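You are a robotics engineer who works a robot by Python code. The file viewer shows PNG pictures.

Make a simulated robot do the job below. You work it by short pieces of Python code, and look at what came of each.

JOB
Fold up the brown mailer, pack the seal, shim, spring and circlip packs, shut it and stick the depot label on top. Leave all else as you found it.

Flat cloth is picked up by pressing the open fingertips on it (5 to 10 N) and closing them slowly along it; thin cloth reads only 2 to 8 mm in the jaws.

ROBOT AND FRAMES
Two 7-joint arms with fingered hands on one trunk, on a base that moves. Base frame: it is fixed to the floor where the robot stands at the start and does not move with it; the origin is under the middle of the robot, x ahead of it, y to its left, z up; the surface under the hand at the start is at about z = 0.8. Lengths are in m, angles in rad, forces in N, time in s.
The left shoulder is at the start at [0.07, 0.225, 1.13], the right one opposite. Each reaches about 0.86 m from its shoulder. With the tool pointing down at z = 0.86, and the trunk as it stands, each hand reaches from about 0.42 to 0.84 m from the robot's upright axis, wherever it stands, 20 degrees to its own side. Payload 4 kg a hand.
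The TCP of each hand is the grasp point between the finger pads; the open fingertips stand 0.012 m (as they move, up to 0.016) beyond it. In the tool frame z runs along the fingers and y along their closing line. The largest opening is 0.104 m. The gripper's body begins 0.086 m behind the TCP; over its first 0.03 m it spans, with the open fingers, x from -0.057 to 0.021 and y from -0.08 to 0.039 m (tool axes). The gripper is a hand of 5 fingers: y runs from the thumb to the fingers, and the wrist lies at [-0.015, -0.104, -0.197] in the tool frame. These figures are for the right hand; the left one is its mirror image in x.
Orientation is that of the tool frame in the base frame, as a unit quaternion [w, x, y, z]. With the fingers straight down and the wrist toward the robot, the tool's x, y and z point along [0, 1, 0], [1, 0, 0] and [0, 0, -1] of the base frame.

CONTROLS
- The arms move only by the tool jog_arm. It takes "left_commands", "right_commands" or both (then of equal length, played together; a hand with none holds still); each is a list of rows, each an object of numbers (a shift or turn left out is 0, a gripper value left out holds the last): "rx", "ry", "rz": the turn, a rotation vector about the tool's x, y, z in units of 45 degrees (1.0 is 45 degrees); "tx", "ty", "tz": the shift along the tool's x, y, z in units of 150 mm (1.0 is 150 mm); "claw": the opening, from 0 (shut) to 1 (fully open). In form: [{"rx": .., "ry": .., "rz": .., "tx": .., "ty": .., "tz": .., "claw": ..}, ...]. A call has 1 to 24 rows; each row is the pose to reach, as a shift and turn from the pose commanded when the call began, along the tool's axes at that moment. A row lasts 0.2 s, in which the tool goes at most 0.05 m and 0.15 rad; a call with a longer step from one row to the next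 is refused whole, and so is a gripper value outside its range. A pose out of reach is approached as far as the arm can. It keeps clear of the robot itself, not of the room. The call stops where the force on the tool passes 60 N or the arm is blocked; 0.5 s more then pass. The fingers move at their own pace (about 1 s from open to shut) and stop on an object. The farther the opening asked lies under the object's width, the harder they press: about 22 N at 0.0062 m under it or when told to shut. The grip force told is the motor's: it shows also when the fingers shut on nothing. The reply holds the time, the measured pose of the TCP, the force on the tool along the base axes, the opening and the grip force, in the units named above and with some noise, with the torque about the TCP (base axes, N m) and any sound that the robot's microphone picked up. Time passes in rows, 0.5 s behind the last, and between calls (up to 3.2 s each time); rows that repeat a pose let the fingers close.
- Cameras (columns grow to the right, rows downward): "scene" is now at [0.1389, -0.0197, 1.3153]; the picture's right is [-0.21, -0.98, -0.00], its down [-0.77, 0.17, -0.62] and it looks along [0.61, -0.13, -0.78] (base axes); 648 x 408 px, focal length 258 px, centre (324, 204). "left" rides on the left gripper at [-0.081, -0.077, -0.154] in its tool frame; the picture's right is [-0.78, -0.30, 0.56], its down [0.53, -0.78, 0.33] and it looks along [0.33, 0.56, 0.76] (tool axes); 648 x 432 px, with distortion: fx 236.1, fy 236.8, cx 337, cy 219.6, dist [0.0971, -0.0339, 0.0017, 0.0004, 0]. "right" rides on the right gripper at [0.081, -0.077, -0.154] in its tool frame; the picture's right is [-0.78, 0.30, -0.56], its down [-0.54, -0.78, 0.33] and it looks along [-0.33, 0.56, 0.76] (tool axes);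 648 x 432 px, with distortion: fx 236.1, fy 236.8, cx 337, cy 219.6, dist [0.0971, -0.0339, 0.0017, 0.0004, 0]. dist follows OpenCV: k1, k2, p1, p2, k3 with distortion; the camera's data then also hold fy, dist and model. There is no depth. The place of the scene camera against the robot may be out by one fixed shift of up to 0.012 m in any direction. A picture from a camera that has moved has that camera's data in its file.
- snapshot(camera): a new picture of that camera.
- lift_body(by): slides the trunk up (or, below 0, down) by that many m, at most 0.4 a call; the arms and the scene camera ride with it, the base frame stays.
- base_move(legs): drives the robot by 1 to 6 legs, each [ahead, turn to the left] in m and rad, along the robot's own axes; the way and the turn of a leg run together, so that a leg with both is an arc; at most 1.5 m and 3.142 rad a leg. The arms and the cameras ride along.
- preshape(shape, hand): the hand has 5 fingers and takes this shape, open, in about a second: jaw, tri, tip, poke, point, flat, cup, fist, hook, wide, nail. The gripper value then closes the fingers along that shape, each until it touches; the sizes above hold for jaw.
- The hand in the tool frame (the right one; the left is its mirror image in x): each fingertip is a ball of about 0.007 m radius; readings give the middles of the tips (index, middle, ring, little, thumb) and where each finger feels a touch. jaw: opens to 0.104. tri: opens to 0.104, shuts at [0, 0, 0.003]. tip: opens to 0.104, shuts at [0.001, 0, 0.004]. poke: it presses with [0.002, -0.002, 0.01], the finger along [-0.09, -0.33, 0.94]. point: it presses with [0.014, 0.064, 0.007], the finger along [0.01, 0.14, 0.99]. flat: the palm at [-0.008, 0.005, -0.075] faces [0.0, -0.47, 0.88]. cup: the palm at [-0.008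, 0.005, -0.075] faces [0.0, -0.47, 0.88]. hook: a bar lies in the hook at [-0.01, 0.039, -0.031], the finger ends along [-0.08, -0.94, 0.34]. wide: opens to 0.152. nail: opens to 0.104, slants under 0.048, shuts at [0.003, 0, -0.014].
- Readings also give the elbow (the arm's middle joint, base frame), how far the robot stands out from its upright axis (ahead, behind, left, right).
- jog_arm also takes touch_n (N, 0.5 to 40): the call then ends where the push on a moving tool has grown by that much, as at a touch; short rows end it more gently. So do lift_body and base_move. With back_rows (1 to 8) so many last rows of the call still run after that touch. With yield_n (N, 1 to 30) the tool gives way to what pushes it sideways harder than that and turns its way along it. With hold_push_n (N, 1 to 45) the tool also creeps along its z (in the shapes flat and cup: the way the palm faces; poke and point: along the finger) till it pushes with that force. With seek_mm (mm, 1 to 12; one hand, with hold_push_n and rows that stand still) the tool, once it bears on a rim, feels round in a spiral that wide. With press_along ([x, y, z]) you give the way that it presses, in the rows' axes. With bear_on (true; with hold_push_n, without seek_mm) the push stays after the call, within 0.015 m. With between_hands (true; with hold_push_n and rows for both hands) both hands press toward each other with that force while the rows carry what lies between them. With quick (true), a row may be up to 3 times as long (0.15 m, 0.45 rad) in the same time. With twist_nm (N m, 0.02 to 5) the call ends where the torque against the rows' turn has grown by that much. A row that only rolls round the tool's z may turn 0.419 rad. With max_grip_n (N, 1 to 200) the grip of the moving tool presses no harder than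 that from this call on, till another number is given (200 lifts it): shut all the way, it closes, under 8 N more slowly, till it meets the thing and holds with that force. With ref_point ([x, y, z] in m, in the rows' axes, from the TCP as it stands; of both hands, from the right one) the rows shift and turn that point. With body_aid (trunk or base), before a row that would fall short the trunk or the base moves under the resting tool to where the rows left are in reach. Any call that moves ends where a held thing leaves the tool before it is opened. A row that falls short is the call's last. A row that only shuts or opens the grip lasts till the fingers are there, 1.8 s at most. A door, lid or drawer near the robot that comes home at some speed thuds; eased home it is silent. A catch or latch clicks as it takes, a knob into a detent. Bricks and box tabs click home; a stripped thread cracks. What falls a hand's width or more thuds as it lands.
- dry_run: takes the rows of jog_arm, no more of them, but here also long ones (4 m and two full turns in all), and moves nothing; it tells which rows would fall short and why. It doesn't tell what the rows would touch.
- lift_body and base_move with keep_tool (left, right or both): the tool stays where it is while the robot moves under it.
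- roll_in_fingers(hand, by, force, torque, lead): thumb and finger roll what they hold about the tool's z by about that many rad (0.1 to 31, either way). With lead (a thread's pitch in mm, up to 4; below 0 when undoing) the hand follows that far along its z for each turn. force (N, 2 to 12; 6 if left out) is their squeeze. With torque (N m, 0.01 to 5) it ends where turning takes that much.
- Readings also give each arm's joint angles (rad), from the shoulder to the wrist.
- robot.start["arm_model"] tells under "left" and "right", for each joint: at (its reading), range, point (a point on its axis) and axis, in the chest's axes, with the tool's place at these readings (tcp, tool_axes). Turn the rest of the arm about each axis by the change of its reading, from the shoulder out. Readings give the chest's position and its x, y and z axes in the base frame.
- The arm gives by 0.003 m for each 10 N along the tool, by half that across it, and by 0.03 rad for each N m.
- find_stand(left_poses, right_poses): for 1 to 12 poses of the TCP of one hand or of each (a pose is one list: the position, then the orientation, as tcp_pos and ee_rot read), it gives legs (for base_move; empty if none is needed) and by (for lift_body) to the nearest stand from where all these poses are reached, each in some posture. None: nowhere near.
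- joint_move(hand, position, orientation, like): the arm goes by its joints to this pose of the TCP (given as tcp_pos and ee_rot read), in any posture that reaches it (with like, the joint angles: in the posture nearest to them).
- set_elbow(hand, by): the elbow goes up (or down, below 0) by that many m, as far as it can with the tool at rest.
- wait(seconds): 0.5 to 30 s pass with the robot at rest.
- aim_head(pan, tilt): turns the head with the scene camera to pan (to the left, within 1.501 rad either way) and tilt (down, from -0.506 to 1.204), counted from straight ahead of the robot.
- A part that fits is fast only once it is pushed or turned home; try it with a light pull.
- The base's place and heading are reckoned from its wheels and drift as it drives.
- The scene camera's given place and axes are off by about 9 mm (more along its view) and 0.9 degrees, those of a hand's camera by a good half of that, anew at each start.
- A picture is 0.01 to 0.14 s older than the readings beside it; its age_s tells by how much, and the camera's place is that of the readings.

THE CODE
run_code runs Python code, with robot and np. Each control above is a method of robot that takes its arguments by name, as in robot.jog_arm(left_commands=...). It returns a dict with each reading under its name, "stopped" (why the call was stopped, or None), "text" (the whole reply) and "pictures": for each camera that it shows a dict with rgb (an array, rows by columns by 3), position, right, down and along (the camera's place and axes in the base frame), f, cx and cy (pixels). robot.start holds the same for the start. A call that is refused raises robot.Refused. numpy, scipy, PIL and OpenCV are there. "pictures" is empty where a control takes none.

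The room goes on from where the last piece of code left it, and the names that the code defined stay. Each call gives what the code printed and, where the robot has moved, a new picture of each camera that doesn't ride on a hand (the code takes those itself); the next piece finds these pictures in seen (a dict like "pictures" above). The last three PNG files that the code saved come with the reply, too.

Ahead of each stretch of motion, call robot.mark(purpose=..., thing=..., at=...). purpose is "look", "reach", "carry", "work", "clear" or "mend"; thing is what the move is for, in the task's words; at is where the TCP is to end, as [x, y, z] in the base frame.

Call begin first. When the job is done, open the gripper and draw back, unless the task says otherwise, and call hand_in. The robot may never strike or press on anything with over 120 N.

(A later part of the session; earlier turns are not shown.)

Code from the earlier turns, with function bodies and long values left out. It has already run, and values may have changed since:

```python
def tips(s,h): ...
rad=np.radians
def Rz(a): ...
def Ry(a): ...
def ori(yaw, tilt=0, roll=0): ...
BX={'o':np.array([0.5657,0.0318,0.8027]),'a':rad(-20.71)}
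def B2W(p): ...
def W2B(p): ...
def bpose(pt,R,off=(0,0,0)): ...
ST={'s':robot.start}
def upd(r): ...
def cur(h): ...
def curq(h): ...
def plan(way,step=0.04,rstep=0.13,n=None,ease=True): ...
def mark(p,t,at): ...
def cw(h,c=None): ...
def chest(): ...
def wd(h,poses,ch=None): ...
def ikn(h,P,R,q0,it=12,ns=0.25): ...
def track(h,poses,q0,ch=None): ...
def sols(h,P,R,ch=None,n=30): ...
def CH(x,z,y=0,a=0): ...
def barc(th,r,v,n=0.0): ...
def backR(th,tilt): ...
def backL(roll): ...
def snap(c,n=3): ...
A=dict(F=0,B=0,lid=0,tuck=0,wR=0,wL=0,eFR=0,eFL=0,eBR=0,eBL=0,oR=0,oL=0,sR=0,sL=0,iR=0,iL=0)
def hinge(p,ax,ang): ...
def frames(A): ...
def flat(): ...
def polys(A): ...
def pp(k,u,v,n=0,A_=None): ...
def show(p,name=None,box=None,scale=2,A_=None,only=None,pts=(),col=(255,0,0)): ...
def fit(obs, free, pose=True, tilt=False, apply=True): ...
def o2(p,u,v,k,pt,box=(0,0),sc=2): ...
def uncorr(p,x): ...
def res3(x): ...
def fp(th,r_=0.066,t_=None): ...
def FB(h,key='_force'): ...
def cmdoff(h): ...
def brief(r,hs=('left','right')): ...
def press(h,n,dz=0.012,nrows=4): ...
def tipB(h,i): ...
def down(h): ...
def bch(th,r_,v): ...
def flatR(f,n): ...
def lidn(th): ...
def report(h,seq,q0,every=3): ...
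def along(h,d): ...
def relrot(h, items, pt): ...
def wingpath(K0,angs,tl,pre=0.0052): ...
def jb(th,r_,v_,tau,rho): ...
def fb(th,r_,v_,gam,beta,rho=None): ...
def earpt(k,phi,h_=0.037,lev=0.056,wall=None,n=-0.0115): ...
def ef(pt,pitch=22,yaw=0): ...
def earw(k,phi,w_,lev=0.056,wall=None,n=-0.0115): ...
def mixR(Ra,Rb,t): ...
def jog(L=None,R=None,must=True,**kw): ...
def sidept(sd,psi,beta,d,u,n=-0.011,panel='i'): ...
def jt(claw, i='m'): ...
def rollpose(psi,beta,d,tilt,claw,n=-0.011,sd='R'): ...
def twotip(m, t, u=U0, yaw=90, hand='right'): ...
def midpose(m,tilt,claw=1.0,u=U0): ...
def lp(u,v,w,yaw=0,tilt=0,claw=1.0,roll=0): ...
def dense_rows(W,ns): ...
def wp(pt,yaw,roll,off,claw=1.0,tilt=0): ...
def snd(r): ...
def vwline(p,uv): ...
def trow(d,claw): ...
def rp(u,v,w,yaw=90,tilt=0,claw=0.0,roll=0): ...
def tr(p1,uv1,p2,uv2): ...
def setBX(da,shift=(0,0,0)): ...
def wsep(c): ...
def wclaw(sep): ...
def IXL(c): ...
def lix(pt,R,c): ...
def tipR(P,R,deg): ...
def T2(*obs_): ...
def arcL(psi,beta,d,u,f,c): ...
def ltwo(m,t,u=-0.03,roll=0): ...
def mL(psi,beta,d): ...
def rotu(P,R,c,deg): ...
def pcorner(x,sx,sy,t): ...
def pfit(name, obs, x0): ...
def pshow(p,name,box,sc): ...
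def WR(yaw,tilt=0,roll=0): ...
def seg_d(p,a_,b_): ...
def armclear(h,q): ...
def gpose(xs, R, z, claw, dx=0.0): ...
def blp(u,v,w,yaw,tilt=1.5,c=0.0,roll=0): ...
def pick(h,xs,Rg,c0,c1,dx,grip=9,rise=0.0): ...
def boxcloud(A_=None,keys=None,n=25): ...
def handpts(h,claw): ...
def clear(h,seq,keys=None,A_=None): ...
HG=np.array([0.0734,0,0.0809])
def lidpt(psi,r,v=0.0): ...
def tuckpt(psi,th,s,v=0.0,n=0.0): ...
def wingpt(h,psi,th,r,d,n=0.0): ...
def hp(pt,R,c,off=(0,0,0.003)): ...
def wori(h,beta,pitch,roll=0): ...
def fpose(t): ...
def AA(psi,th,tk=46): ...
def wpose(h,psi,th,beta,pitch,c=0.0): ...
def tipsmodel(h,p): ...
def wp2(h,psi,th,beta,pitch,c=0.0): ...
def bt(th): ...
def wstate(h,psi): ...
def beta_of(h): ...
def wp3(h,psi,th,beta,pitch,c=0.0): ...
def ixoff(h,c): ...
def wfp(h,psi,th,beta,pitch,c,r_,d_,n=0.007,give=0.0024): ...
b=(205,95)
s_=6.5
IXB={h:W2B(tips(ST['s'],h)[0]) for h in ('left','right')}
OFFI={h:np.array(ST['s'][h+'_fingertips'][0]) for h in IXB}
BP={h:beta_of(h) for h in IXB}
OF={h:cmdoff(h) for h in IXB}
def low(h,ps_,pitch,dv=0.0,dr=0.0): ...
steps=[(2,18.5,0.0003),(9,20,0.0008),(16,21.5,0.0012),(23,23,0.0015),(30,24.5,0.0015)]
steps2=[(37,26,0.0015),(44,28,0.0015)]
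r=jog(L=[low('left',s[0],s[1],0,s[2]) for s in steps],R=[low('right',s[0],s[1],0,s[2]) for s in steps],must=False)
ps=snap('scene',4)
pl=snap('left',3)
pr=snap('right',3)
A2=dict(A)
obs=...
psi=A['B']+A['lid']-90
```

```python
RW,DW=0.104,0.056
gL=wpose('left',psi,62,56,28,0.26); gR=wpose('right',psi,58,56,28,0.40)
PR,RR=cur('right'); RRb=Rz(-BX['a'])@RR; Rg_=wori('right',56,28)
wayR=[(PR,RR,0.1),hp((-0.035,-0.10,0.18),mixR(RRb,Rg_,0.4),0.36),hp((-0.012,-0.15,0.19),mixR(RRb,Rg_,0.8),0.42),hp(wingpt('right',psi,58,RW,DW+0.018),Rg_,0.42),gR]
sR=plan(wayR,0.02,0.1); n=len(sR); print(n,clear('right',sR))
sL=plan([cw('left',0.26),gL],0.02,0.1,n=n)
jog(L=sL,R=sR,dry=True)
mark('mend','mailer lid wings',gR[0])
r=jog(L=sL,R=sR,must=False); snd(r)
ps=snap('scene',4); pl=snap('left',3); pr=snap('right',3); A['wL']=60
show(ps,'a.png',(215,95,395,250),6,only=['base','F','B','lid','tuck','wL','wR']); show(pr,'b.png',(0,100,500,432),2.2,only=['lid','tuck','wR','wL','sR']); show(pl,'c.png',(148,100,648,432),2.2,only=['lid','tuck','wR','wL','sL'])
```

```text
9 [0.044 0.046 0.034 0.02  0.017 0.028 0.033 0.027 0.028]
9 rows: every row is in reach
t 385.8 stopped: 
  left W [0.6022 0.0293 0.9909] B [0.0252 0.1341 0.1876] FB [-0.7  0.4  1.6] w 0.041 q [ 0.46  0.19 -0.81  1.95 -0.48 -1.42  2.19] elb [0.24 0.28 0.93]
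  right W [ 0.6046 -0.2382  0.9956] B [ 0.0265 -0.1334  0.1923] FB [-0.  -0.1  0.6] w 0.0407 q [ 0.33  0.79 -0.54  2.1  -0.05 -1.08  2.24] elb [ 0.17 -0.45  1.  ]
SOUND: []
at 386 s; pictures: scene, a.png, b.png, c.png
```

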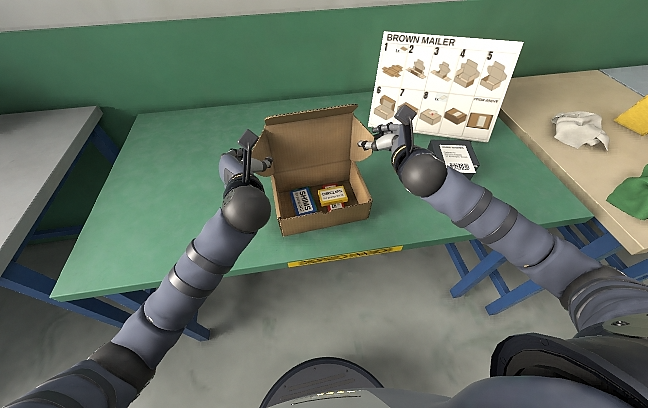

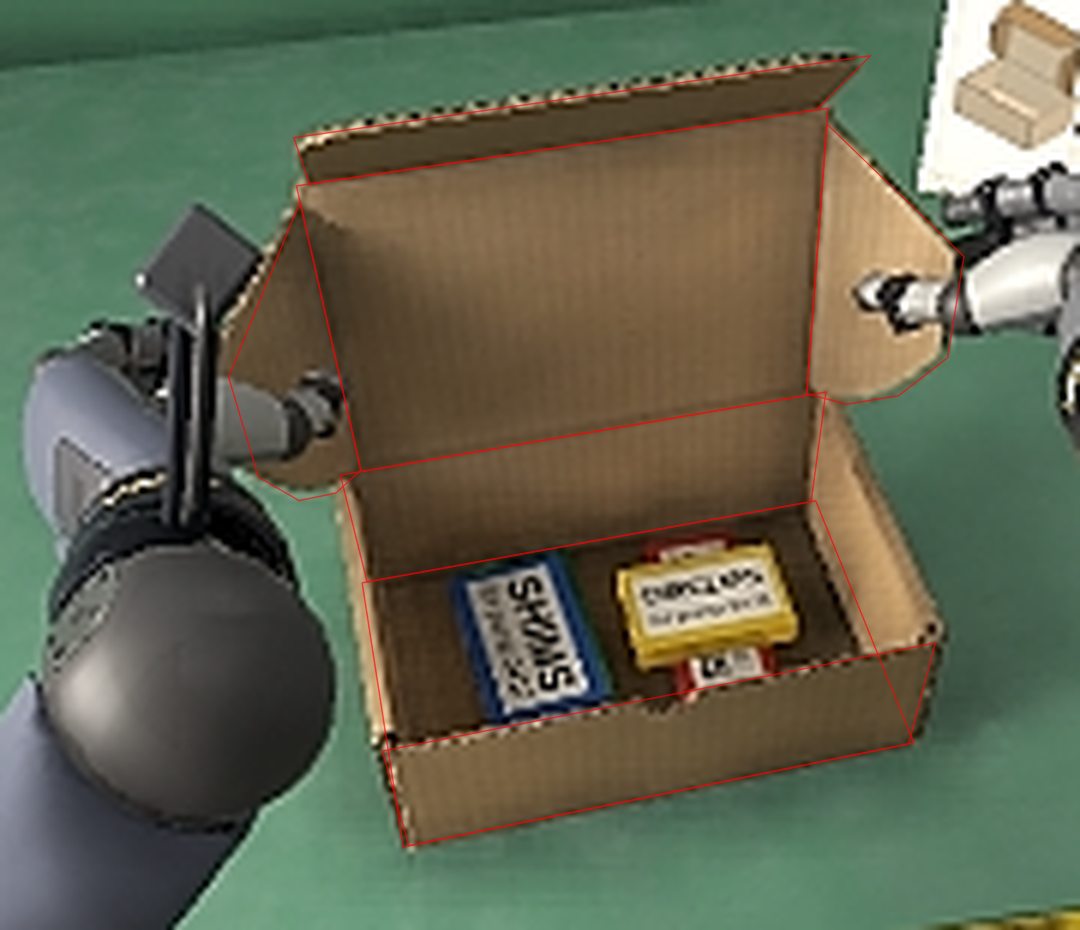

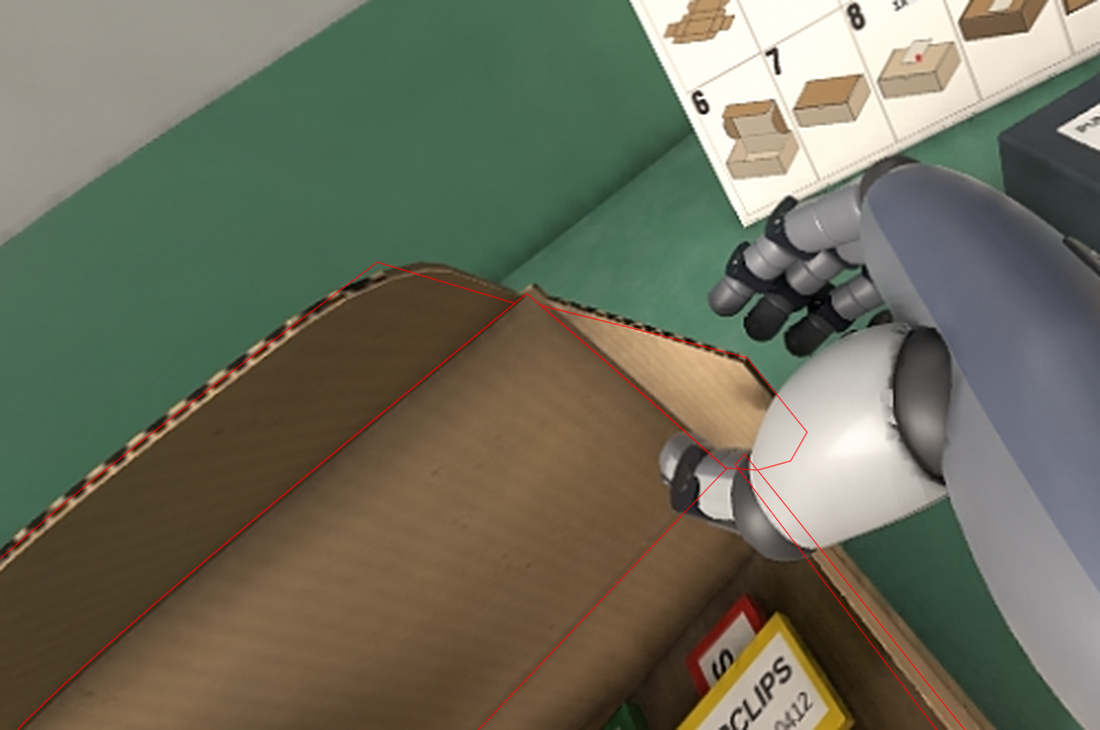

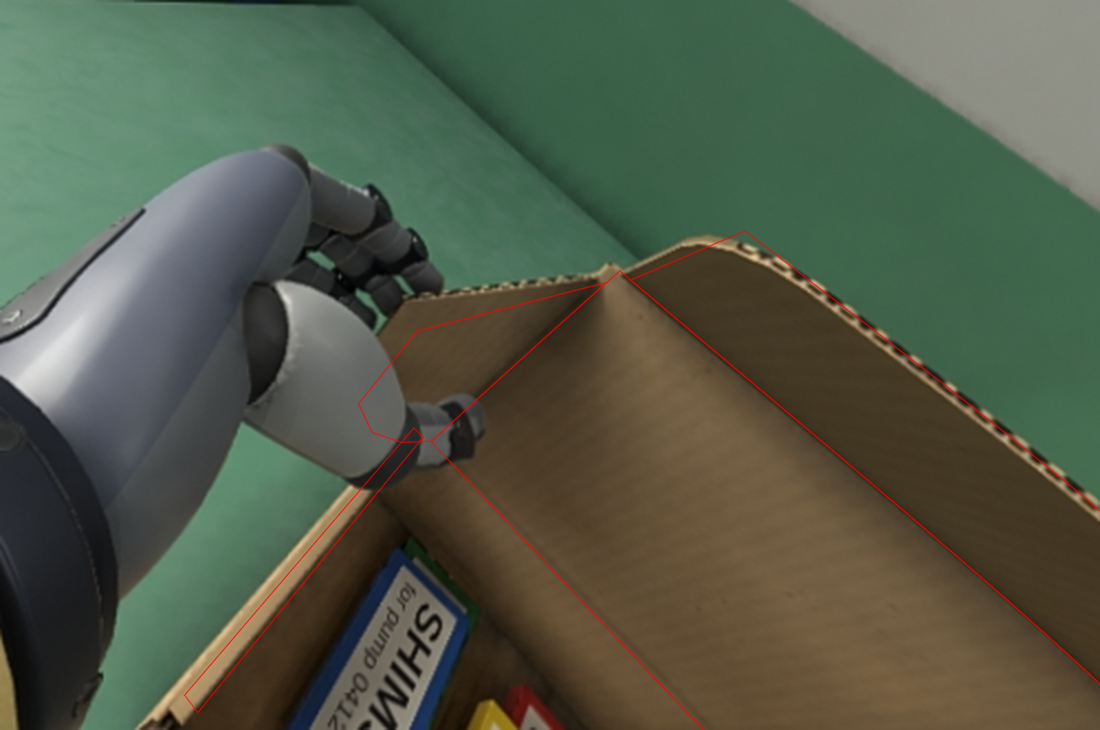

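```python
r=upd(robot.jog_arm(left_commands=[{'claw':0.0}],right_commands=[{'claw':0.0}],max_grip_n=14)); brief(r)
WP={h:wstate(h,psi) for h in ('left','right')}; print(WP)
def wp4(h,psi,th,beta,pitch,give,dr=0.0):
    P,R=bpose(wingpt(h,psi,th,WP[h][0]-dr,WP[h][1],-give),wori(h,beta,pitch),(0,0,0.003)); return (P,R,None)
prof=((68,58,0.001),(77,61,0.002),(86,64,0.004),(92,66,0.005),(96,68,0.006))
sL=[wp4('left',psi,t,b_,28,g,0.001) for t,b_,g in prof]; sR=[wp4('right',psi,t,b_,28,g,0.001) for t,b_,g in prof]
lowp=[(ps_,0.002) for ps_ in (4,11,18,25,32,38,42)]
jog(L=sL+[wp4('left',p_,96,68,28,0.006,d_) for p_,d_ in lowp],R=sR+[wp4('right',p_,96,68,28,0.006,d_) for p_,d_ in lowp],dry=True)
```

```text
t 387.9 stopped: 
  left W [0.6023 0.0294 0.9909] B [0.0253 0.1342 0.1876] FB [ 0.6 -0.2  1.2] w 0.0 q [ 0.46  0.19 -0.81  1.95 -0.48 -1.42  2.19] elb [0.24 0.28 0.93]
  right W [ 0.605  -0.2381  0.9956] B [ 0.0269 -0.1333  0.1923] FB [ 0.3  1.  -0.3] w 0.0001 q [ 0.33  0.78 -0.54  2.1  -0.05 -1.08  2.24] elb [ 0.17 -0.45  1.  ]
  * left_mean force [-0.07, 0.17, 0.0]
  * left_touch [[-0.007, 0.0004, 0.005], [0.0112, -0.0013, 0.0054], None, None, [0.0002, -0.0034, 0.0018]]
  * right_mean force [0.12, -0.06, -0.04]
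  * right_touch [[0.0054, 0.0009, 0.0042], [-0.0112, -0.0023, 0.0022], [-0.0269, -0.0028, 0.0021], None, [0.0009, -0.0044, 0.0023]]
{'left': (np.float64(0.1033905145509725), np.float64(0.0567426303897488), np.float64(61.86806051253833)), 'right': (np.float64(0.10816267864484458), np.float64(0.05505898583764735), np.float64(62.0580191367795))}
12 rows: every row is in reach
at 388 s; pictures: scene
```

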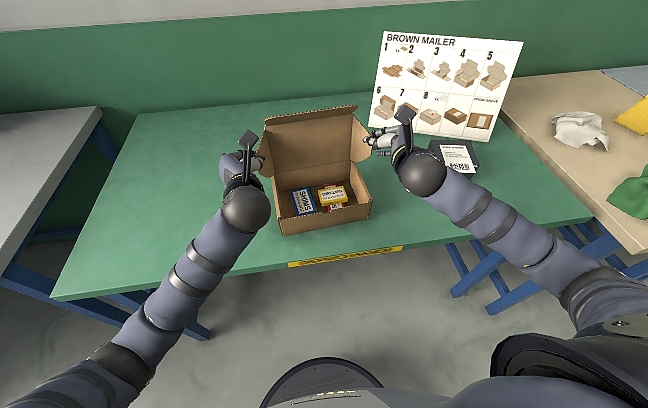

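```python
mark('work','mailer lid wings',sR[-1][0])
r=jog(L=sL,R=sR,must=False); snd(r); print(ST['s']['left_torque'],ST['s']['right_torque'])
for h in ('left','right'): print(h,wstate(h,psi),beta_of(h))
ps=snap('scene',4); pl=snap('left',3); pr=snap('right',3); A2=AA(psi,95)
show(ps,'a.png',(215,95,395,250),6,A_=A2,only=['base','F','B','lid','tuck','wL','wR']); show(pr,'b.png',(0,100,500,432),2.2,A_=A2,only=['lid','tuck','wR','wL','sR']); show(pl,'c.png',(148,100,648,432),2.2,A_=A2,only=['lid','tuck','wR','wL','sL'])
```

```text
t 389.6 stopped: 
  left W [ 0.5951 -0.0056  0.9932] B [0.0179 0.0993 0.1899] FB [0.  8.6 0.5] w 0.0001 q [ 0.48 -0.03 -0.89  1.78 -0.75 -1.61  2.28] elb [0.24 0.2  0.93]
  right W [ 0.5988 -0.207   0.9952] B [ 0.0208 -0.1022  0.1919] FB [ 0.1 -7.9  2.2] w 0.0001 q [ 0.38  0.55 -0.64  2.1  -0.33 -1.42  2.29] elb [ 0.2  -0.38  0.96]
  * left_touch [[-0.0047, 0.0037, 0.0066], [0.0073, 0.003, 0.0104], None, None, [-0.0006, -0.0083, -0.0082]]
  * right_touch [[0.0057, 0.0039, 0.0069], [-0.007, 0.0023, 0.01], [-0.025, -0.0071, 0.0016], None, [0.0012, -0.007, -0.0082]]
SOUND: []
[0.1, 0.03, 0.44] [-0.1, -0.04, -0.37]
left (np.float64(0.10540902966807338), np.float64(0.05771715700671319), np.float64(97.66530358507498)) (np.float64(68.76187816926421), np.float64(28.056061884703205))
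right (np.float64(0.10751967536804201), np.float64(0.054630422664569994), np.float64(95.03066361139818)) (np.float64(69.10989628518459), np.float64(28.078086413178614))
at 390 s; pictures: scene, a.png, b.png, c.png
```

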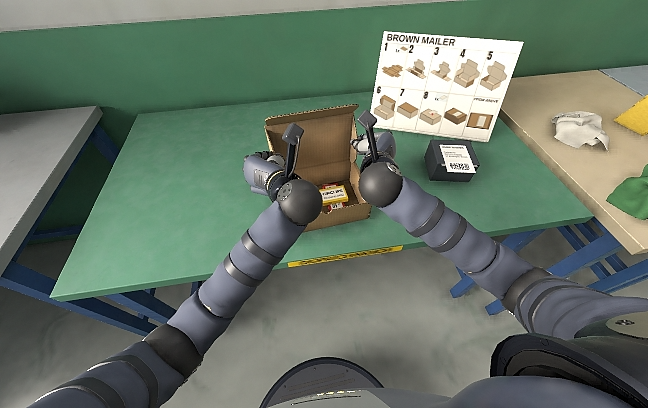

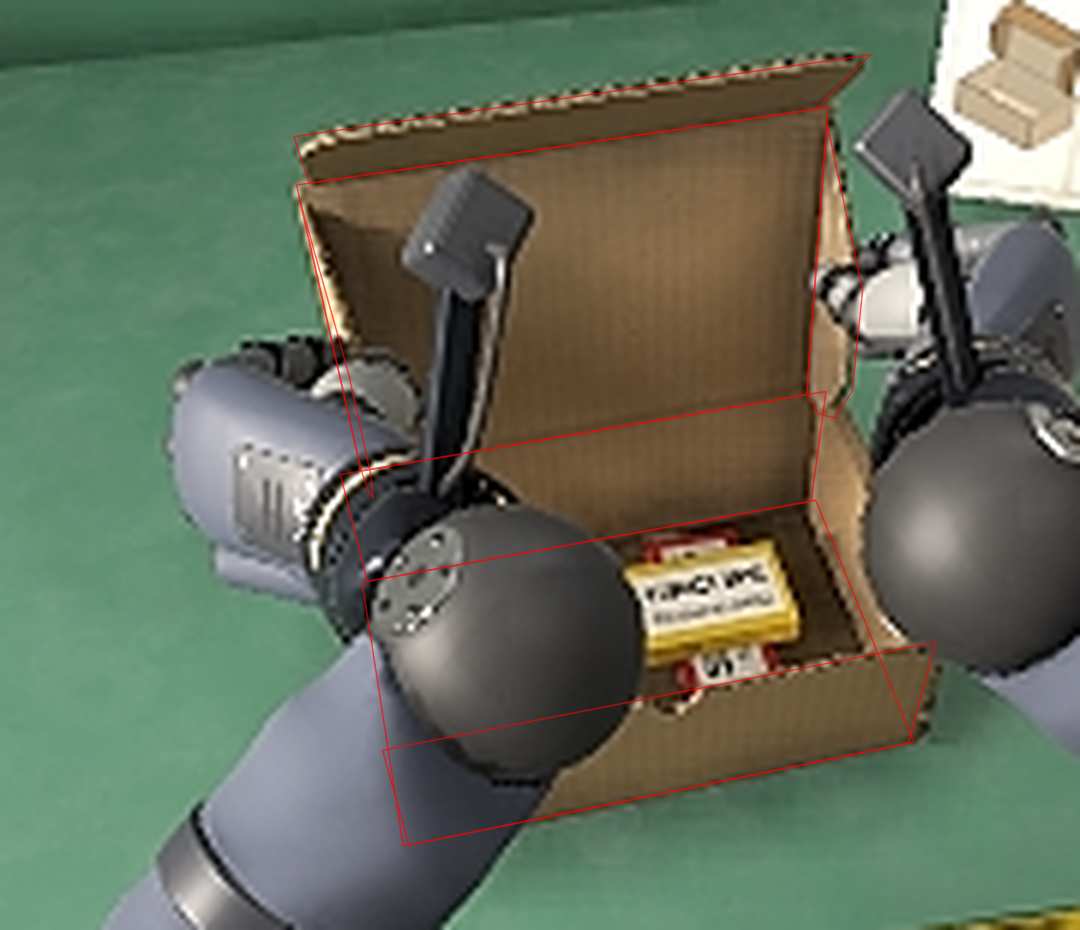

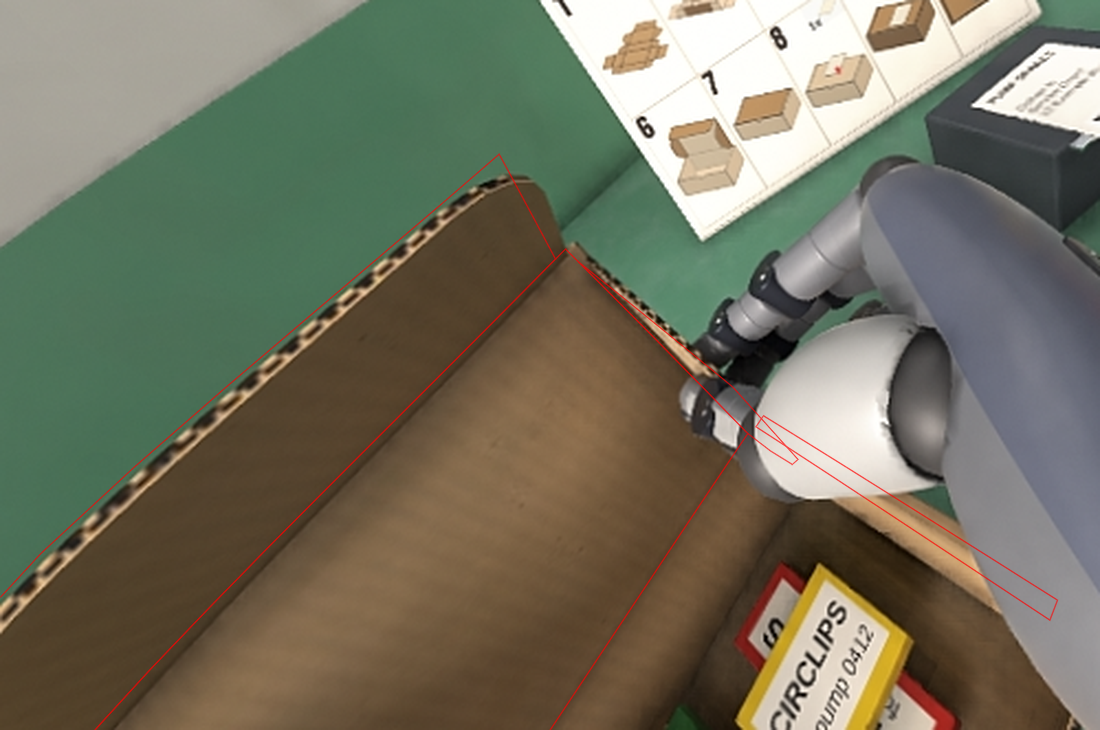

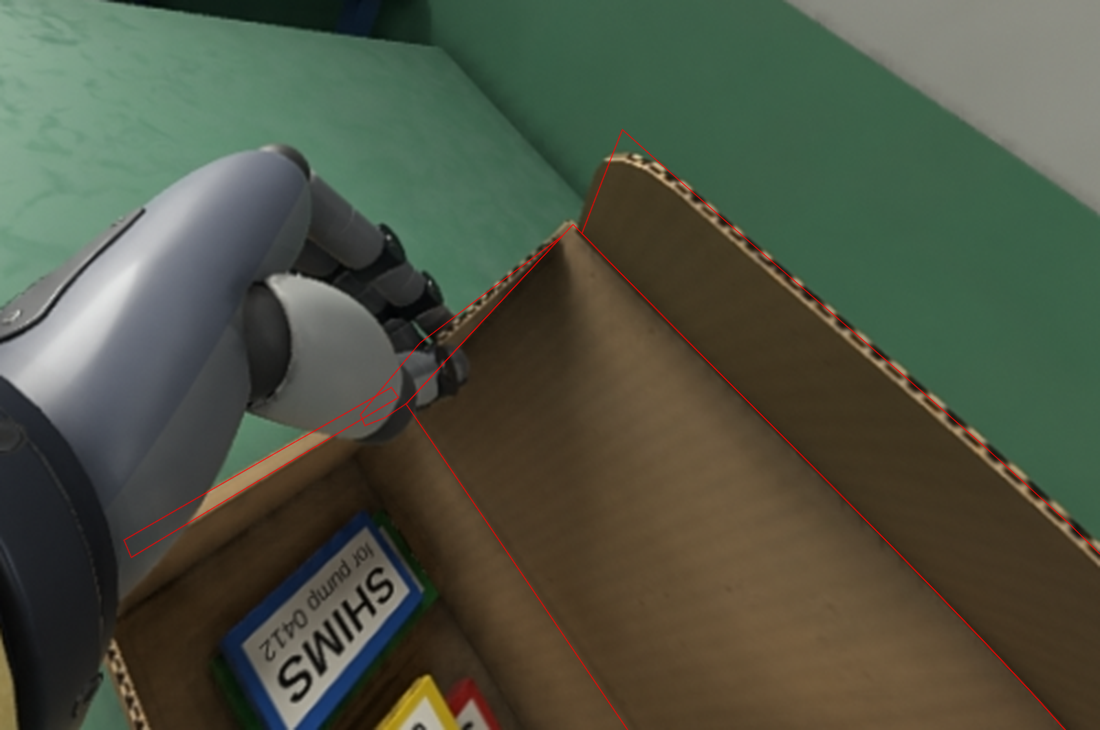

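```python
OF={h:cmdoff(h) for h in ('left','right')}; C0={h:(W2B(cur(h)[0]+cur(h)[1]@[0,0,0.003]),Rz(-BX['a'])@cur(h)[1]) for h in OF}; print(OF)
psi_s=psi
def low2(h,ps_,dr=0.001,dv=0.0,dpitch=0.0):
    rel=Ry(-rad(ps_-psi_s))@(C0[h][0]-HG); rr=np.hypot(rel[0],rel[2]); rel[[0,2]]*=(rr-dr)/rr; rel[1]+=dv*(1 if h=='left' else -1)
    P,R=bpose(HG+rel,wori(h,68,28+dpitch),(0,0,0.003)); return (P+OF[h],R,None)
mark('work','mailer lid',low2('right',42)[0])
st=(2,8,14,20,26)
r=jog(L=[low2('left',p_) for p_ in st],R=[low2('right',p_) for p_ in st],must=False); snd(r); print(ST['s']['left_torque'],ST['s']['right_torque'])
ps=snap('scene',4); pl=snap('left',3); pr=snap('right',3); A2=AA(26,96)
show(ps,'a.png',(215,95,395,250),6,A_=A2,only=['base','F','B','lid','tuck','wL','wR']); show(pr,'b.png',(0,100,500,432),2.2,A_=A2,only=['lid','tuck','wR','wL','sR']); show(pl,'c.png',(148,100,648,432),2.2,A_=A2,only=['lid','tuck','wR','wL','sL'])
```

```text
{'left': array([ 0.001 , -0.0046, -0.0021]), 'right': array([ 0.0008,  0.0044, -0.0024])}
t 391.1 stopped: 
  left W [ 0.5516 -0.0074  0.9578] B [-0.0256  0.0976  0.1545] FB [-0.4  7.2  5.4] w 0.0 q [ 0.37  0.02 -0.97  1.84 -0.83 -1.61  2.37] elb [0.21 0.22 0.92]
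  right W [ 0.5532 -0.2075  0.9608] B [-0.0248 -0.1025  0.1575] FB [-2.1 -5.8  4.5] w 0.0001 q [ 0.22  0.61 -0.66  2.18 -0.43 -1.38  2.39] elb [ 0.15 -0.4   0.95]
  * left_touch [[-0.006, 0.005, 0.0057], [0.0085, 0.0034, 0.0113], None, None, [0.0022, -0.0095, -0.0107]]
  * right_touch [[0.0092, 0.0047, 0.0075], [-0.008, 0.0001, 0.0069], None, None, [-0.0006, -0.007, -0.0054]]
SOUND: []
[0.11, -0.25, 0.42] [0.02, -0.21, -0.35]
at 391 s; pictures: scene, a.png, b.png, c.png
```

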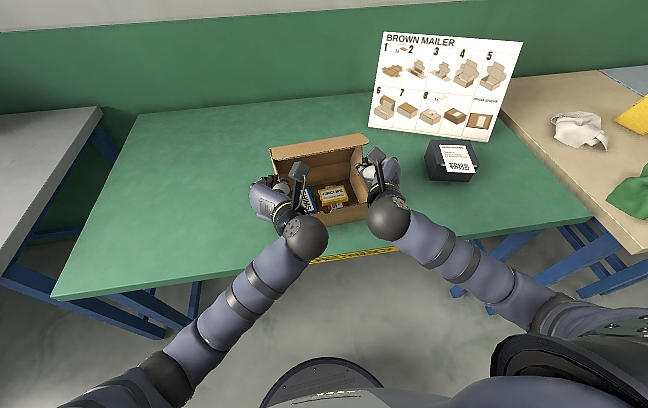

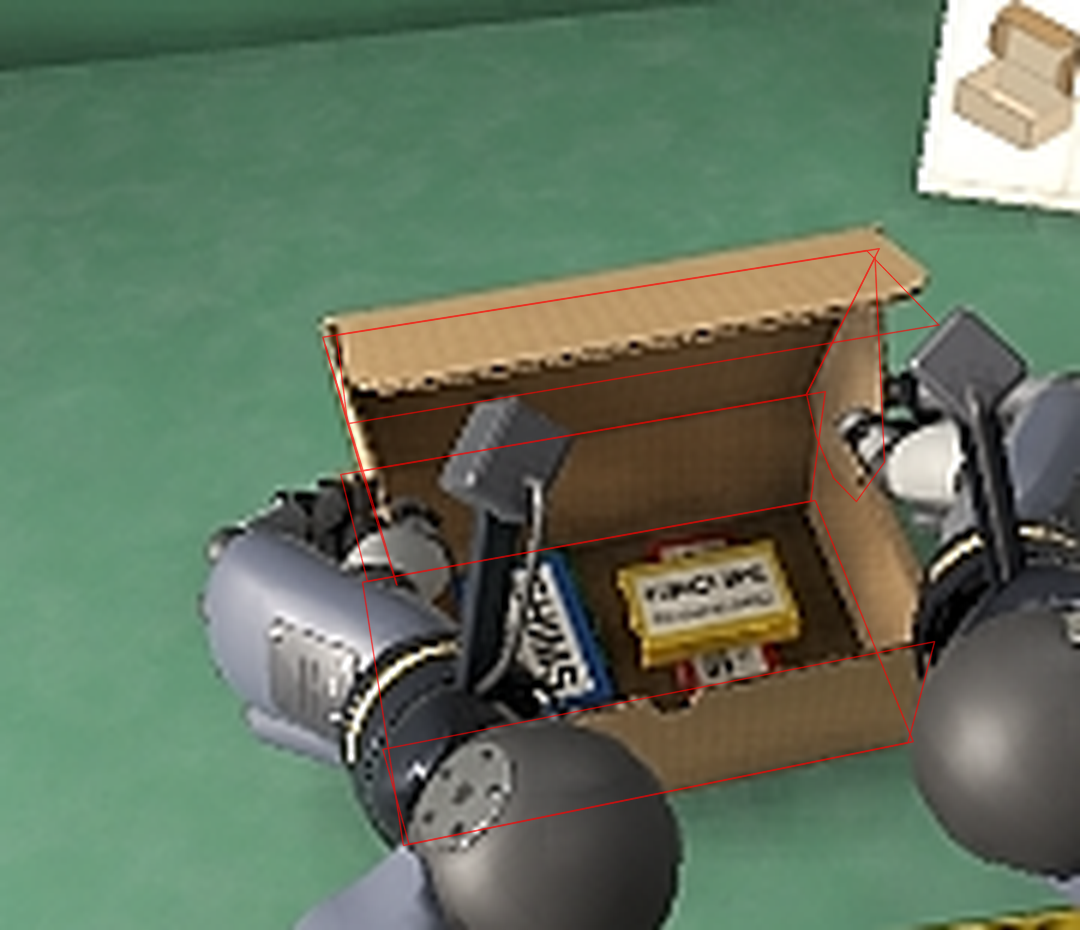

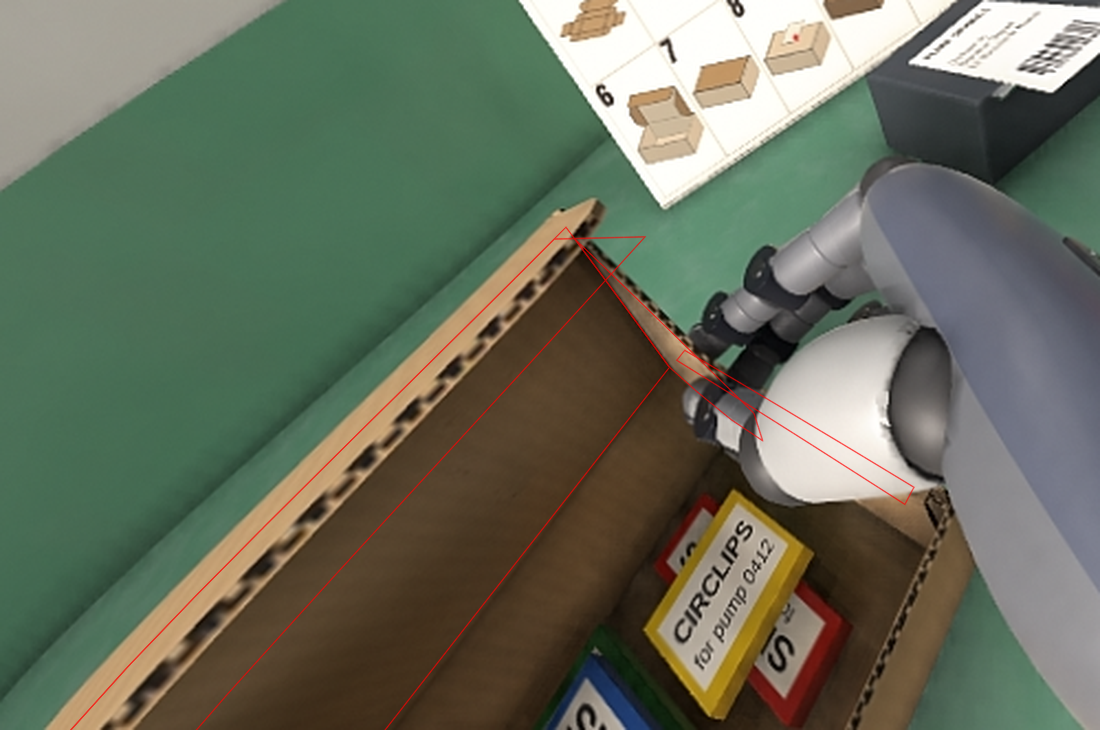

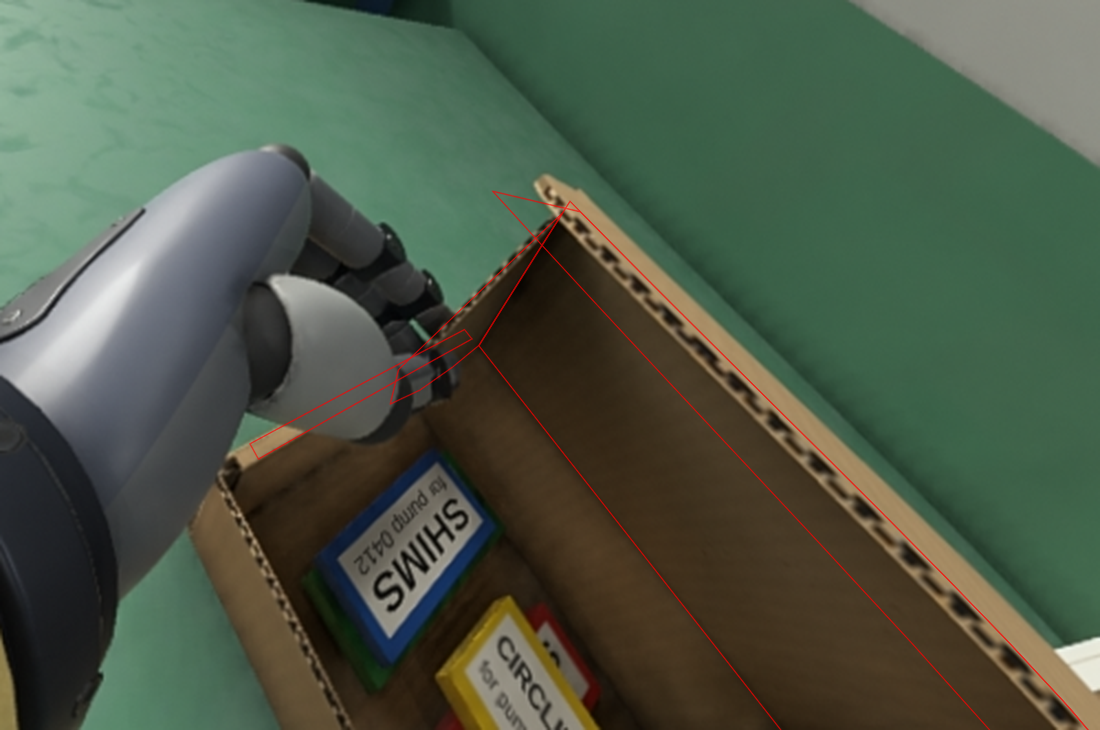

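```python
st=((31,0.7),(36,1.5),(41,2.3),(45,3))
for h in ('left','right'):
    p=low2(h,45,dpitch=3); print(W2B(p[0]-OF[h]+np.array(ST['s'][h+'_fingertips'])@p[1].T).round(3).tolist())
r=jog(L=[low2('left',p_,dpitch=d_) for p_,d_ in st],R=[low2('right',p_,dpitch=d_) for p_,d_ in st],must=False); snd(r); print(ST['s']['left_torque'],ST['s']['right_torque'])
ps=snap('scene',4); pl=snap('left',3); pr=snap('right',3); A2=AA(42,96,44)
show(ps,'a.png',(215,95,395,250),6,A_=A2,only=['base','F','B','lid','tuck','wL','wR']); show(pr,'b.png',(0,100,500,432),2.2,A_=A2,only=['lid','tuck','wR','wL','sR']); show(pl,'c.png',(148,100,648,432),2.2,A_=A2,only=['lid','tuck','wR','wL','sL'])
```

```text
[[-0.033, 0.104, 0.118], [-0.042, 0.105, 0.104], [-0.055, 0.108, 0.093], [-0.072, 0.113, 0.085], [-0.046, 0.092, 0.113]]
[[-0.031, -0.106, 0.124], [-0.044, -0.107, 0.108], [-0.057, -0.106, 0.097], [-0.072, -0.115, 0.09], [-0.044, -0.093, 0.118]]
t 392.4 stopped: 
  left W [ 0.5339 -0.0069  0.9227] B [-0.0433  0.0982  0.1194] FB [-2.2  4.7  5.4] w 0.0 q [ 0.32  0.04 -1.    1.83 -0.82 -1.61  2.39] elb [0.2  0.22 0.91]
  right W [ 0.5347 -0.2058  0.9227] B [-0.0433 -0.1007  0.1194] FB [-1.2 -4.2  3.7] w 0.0001 q [ 0.15  0.62 -0.68  2.17 -0.45 -1.35  2.4 ] elb [ 0.13 -0.4   0.95]
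  * left_touch [[-0.0054, 0.0057, 0.0063], [0.0088, 0.0008, 0.0088], None, [0.0438, 0.0, -0.0055], [0.0027, -0.0081, -0.0076]]
  * right_touch [[0.0078, 0.0038, 0.0074], None, None, None, [-0.0005, -0.0061, -0.0033]]
SOUND: []
[0.11, -0.12, 0.23] [0.03, -0.16, -0.26]
at 392 s; pictures: scene, a.png, b.png, c.png
```

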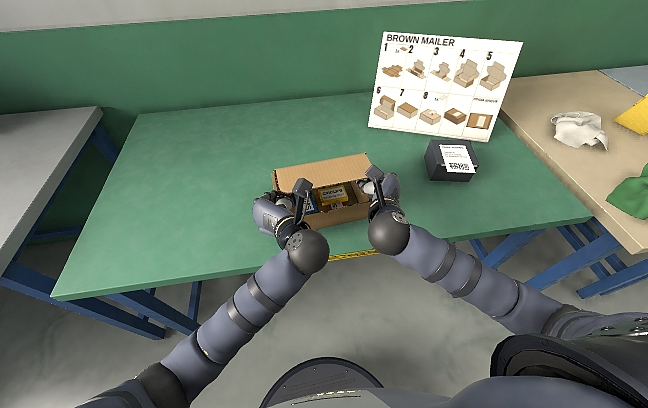

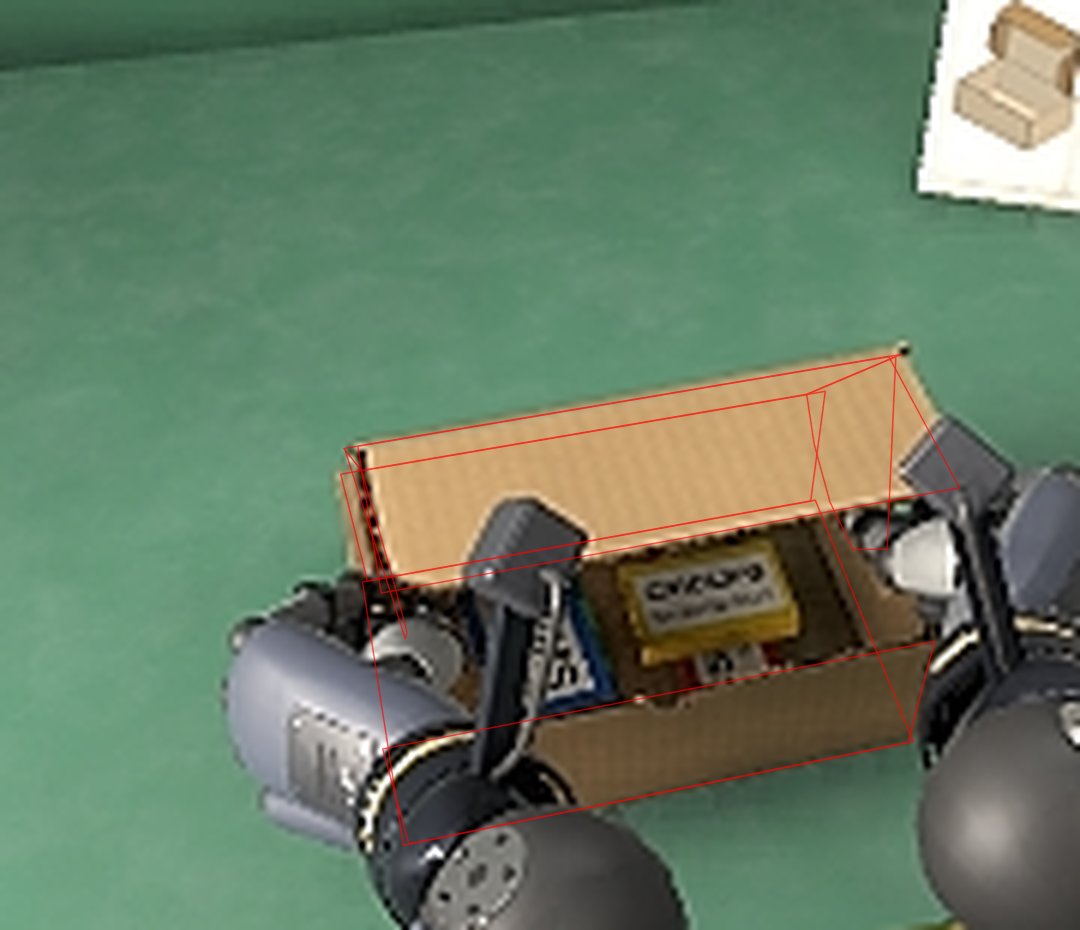

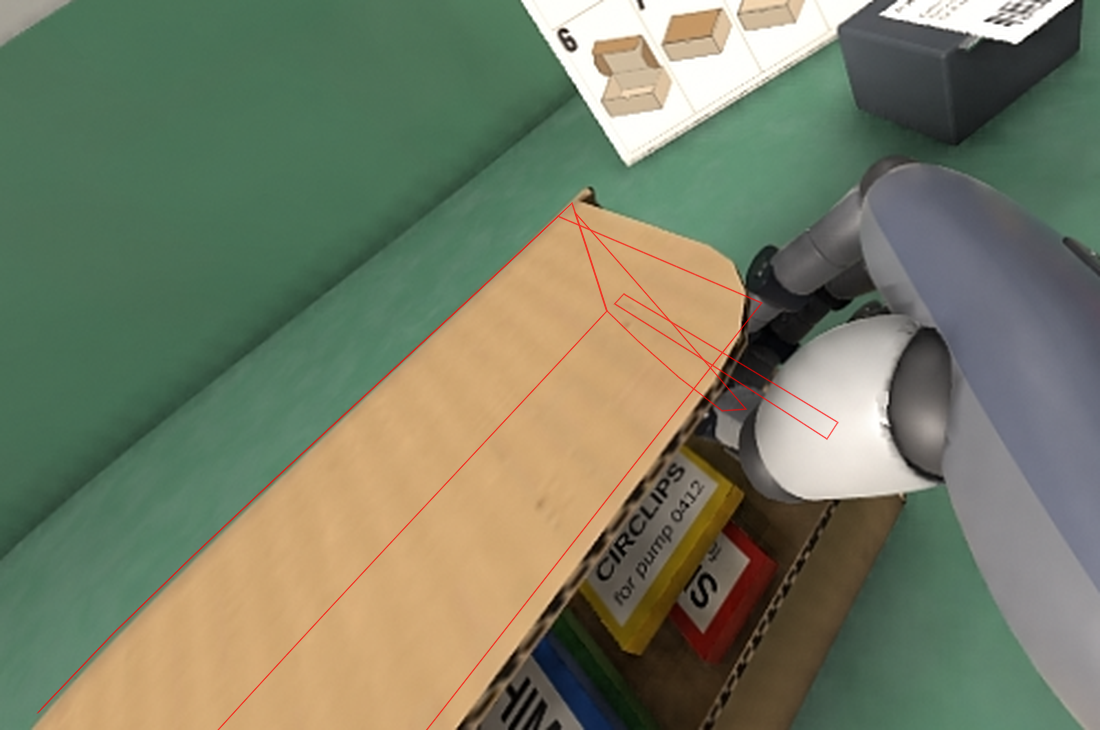

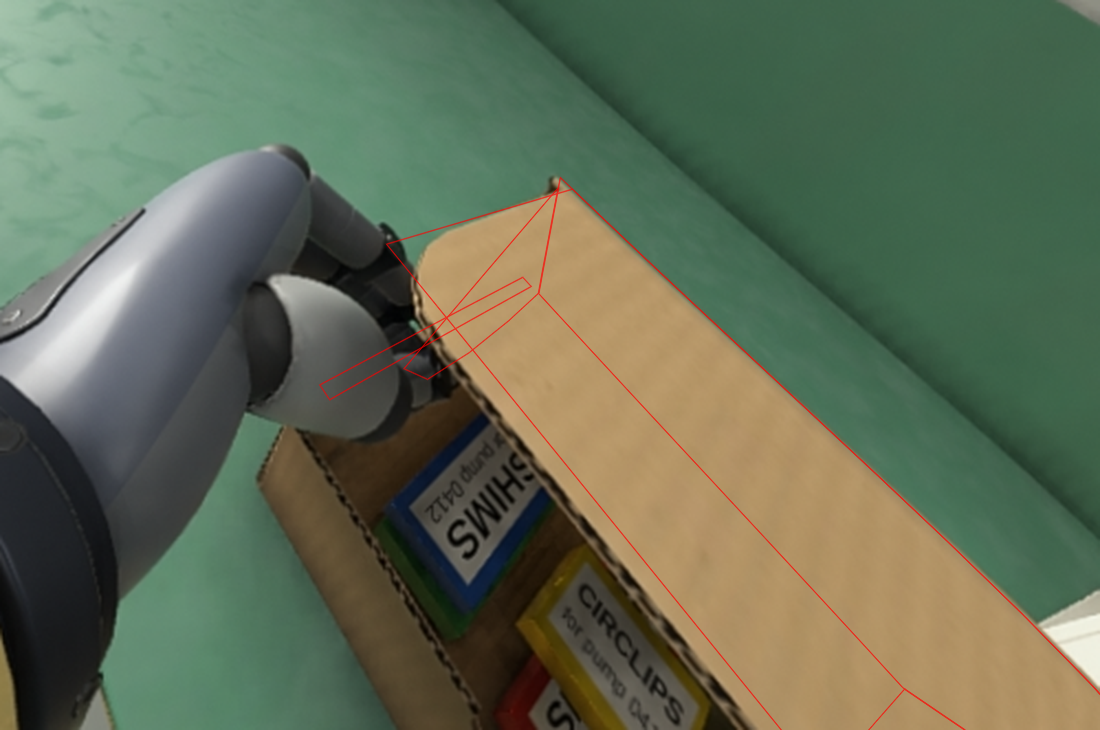

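```python
A.update(AA(42,90,44)); psi=42
TL0=np.array([[-0.006,0.007,0.004],[0.011,0.007,0.004],[0.027,0.008,0],[0.042,0.01,-0.012],[0,-0.008,0.003]])
def lidn(ps_): return np.array([np.cos(rad(ps_)),0,np.sin(rad(ps_))])
def onlid(ps_,r_,v_,R,gap=0.0,TP=TL0,c=0.0):
    n=lidn(ps_); X=TP@R.T; i=np.argmin(X@n)
    P=lidpt(ps_,r_,v_)+n*(0.0085+gap)-X[i]
    return (B2W(P),Rz(BX['a'])@R,c)
PL,RL=cur('left'); RLb=Rz(-BX['a'])@RL; PLb=W2B(PL); zL=RLb[:,2]
R1=ori(-50,0,0)
e=onlid(42,0.08,0.035,R1,0.004); print(W2B(e[0]))
wayL=[(PL,RL,0.2),hp(PLb-0.05*zL+[0,0.006,0],RLb,0.2,(0,0,0)),hp((-0.07,0.165,0.175),mixR(RLb,R1,0.3),0.15,(0,0,0)),hp((-0.01,0.15,0.215),mixR(RLb,R1,0.62),0.05,(0,0,0)),hp((0.04,0.075,0.19),mixR(RLb,R1,0.92),0.0,(0,0,0)),e]
sL=plan(wayL,0.035,0.14); print(len(sL),clear('left',[(p[0],p[1],p[2]*1.45) for p in sL]))
T=report('left',sL,ST['s']['left_joint angles'],3)
print(np.round(report('left',[onlid(p_,0.08,0.035,R1) for p_ in (50,70,90)],T[-1][0],1)[-1][0],2))
```

```text
[0.0343 0.0289 0.1517]
19 [0.021 0.03  0.025 0.03  0.039 0.046 0.047 0.045 0.043 0.042 0.037 0.036 0.034 0.033 0.036 0.037 0.03  0.012 0.003]
0 [ 0.26  0.04 -0.97  1.91 -0.86 -1.62  2.33] err 0.000 m 0.38 [0.18 0.22 0.9 ] 0.4
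3 [ 0.18  0.19 -0.87  2.2  -0.72 -1.52  1.96] err 0.000 m 0.31 [0.15 0.28 0.9 ] 0.33
6 [ 0.3   0.41 -0.77  2.3  -0.3  -1.41  1.62] err 0.000 m 0.21 [0.19 0.34 0.93] 0.3
9 [ 0.59  0.54 -0.76  2.21  0.2  -1.33  1.29] err 0.000 m 0.30 [0.26 0.38 0.99] 0.32
12 [ 0.89  0.56 -0.88  1.96  0.62 -1.2   0.9 ] err 0.000 m 0.55 [0.31 0.39 1.05] 0.39
15 [ 1.13  0.4  -1.07  1.59  0.92 -1.14  0.45] err 0.000 m 0.80 [0.37 0.34 1.1 ] 0.48
18 [ 1.2   0.2  -1.22  1.34  1.03 -1.1   0.2 ] err 0.000 m 0.60 [0.39 0.27 1.11] 0.53
0 [ 1.19  0.22 -1.25  1.39  1.01 -1.09  0.25] err 0.000 m 0.62 [0.39 0.28 1.1 ] 0.52
1 [ 1.15  0.24 -1.28  1.44  0.96 -1.06  0.3 ] err 0.000 m 0.64 [0.38 0.28 1.09] 0.51
2 [ 1.1   0.3  -1.31  1.5   0.93 -1.02  0.32] err 0.000 m 0.70 [0.37 0.3  1.08] 0.5
[ 1.1   0.3  -1.31  1.5   0.93 -1.02  0.32]
at 392 s; pictures: none, as the robot has not moved
```

```python
PR,RR=cur('right'); cR=W2B(PR+RR@[0,0,0.003])
def rrel(f): 
    P,R=bpose(cR+[0,-0.005*f+0.003*(1-f),-0.0025],wori('right',68.5+6*f,31),(0,0,0.003)); return (P,R,None)
sLL=[(PL,RL,0.2)]*3+sL; sRR=[rrel(0.4),rrel(0.8),rrel(1.0)]
mark('reach','mailer lid',e[0])
jog(L=sLL,R=sRR,dry=True)
r=jog(L=sLL,R=sRR,max_grip_n=10,must=False); snd(r); print(ST['s']['left_torque'],ST['s']['right_torque'])
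ps=snap('scene',4); pl=snap('left',3); pr=snap('right',3)
show(ps,'a.png',(215,95,395,250),6,only=['base','F','B','lid','tuck','wL','wR']); show(pr,'b.png',(0,100,500,432),2.2,only=['lid','tuck','wR','wL','sR','F']); show(pl,'c.png',(148,100,648,432),2.2,only=['lid','tuck','wR','wL','sL','F'])
```

```text
22 rows: every row is in reach
t 397.3 stopped: 
  left W [ 0.6126 -0.0767  0.9535] B [0.0351 0.0281 0.1502] FB [-0.6  0.2  0.5] w 0.0 q [ 1.19  0.19 -1.19  1.32  1.04 -1.12  0.17] elb [0.39 0.27 1.1 ]
  right W [ 0.5348 -0.2102  0.9206] B [-0.0432 -0.1051  0.1173] FB [-0.6 -0.2  2.1] w 0.0001 q [ 0.17  0.55 -0.7   2.15 -0.52 -1.48  2.42] elb [ 0.13 -0.39  0.94]
  * right_touch [[0.0073, -0.0002, 0.0049], None, None, None, [-0.0006, -0.0063, 0.0016]]
SOUND: []
[0.02, -0.02, 0.02] [0.05, 0.01, -0.06]
at 397 s; pictures: scene, a.png, b.png, c.png
```

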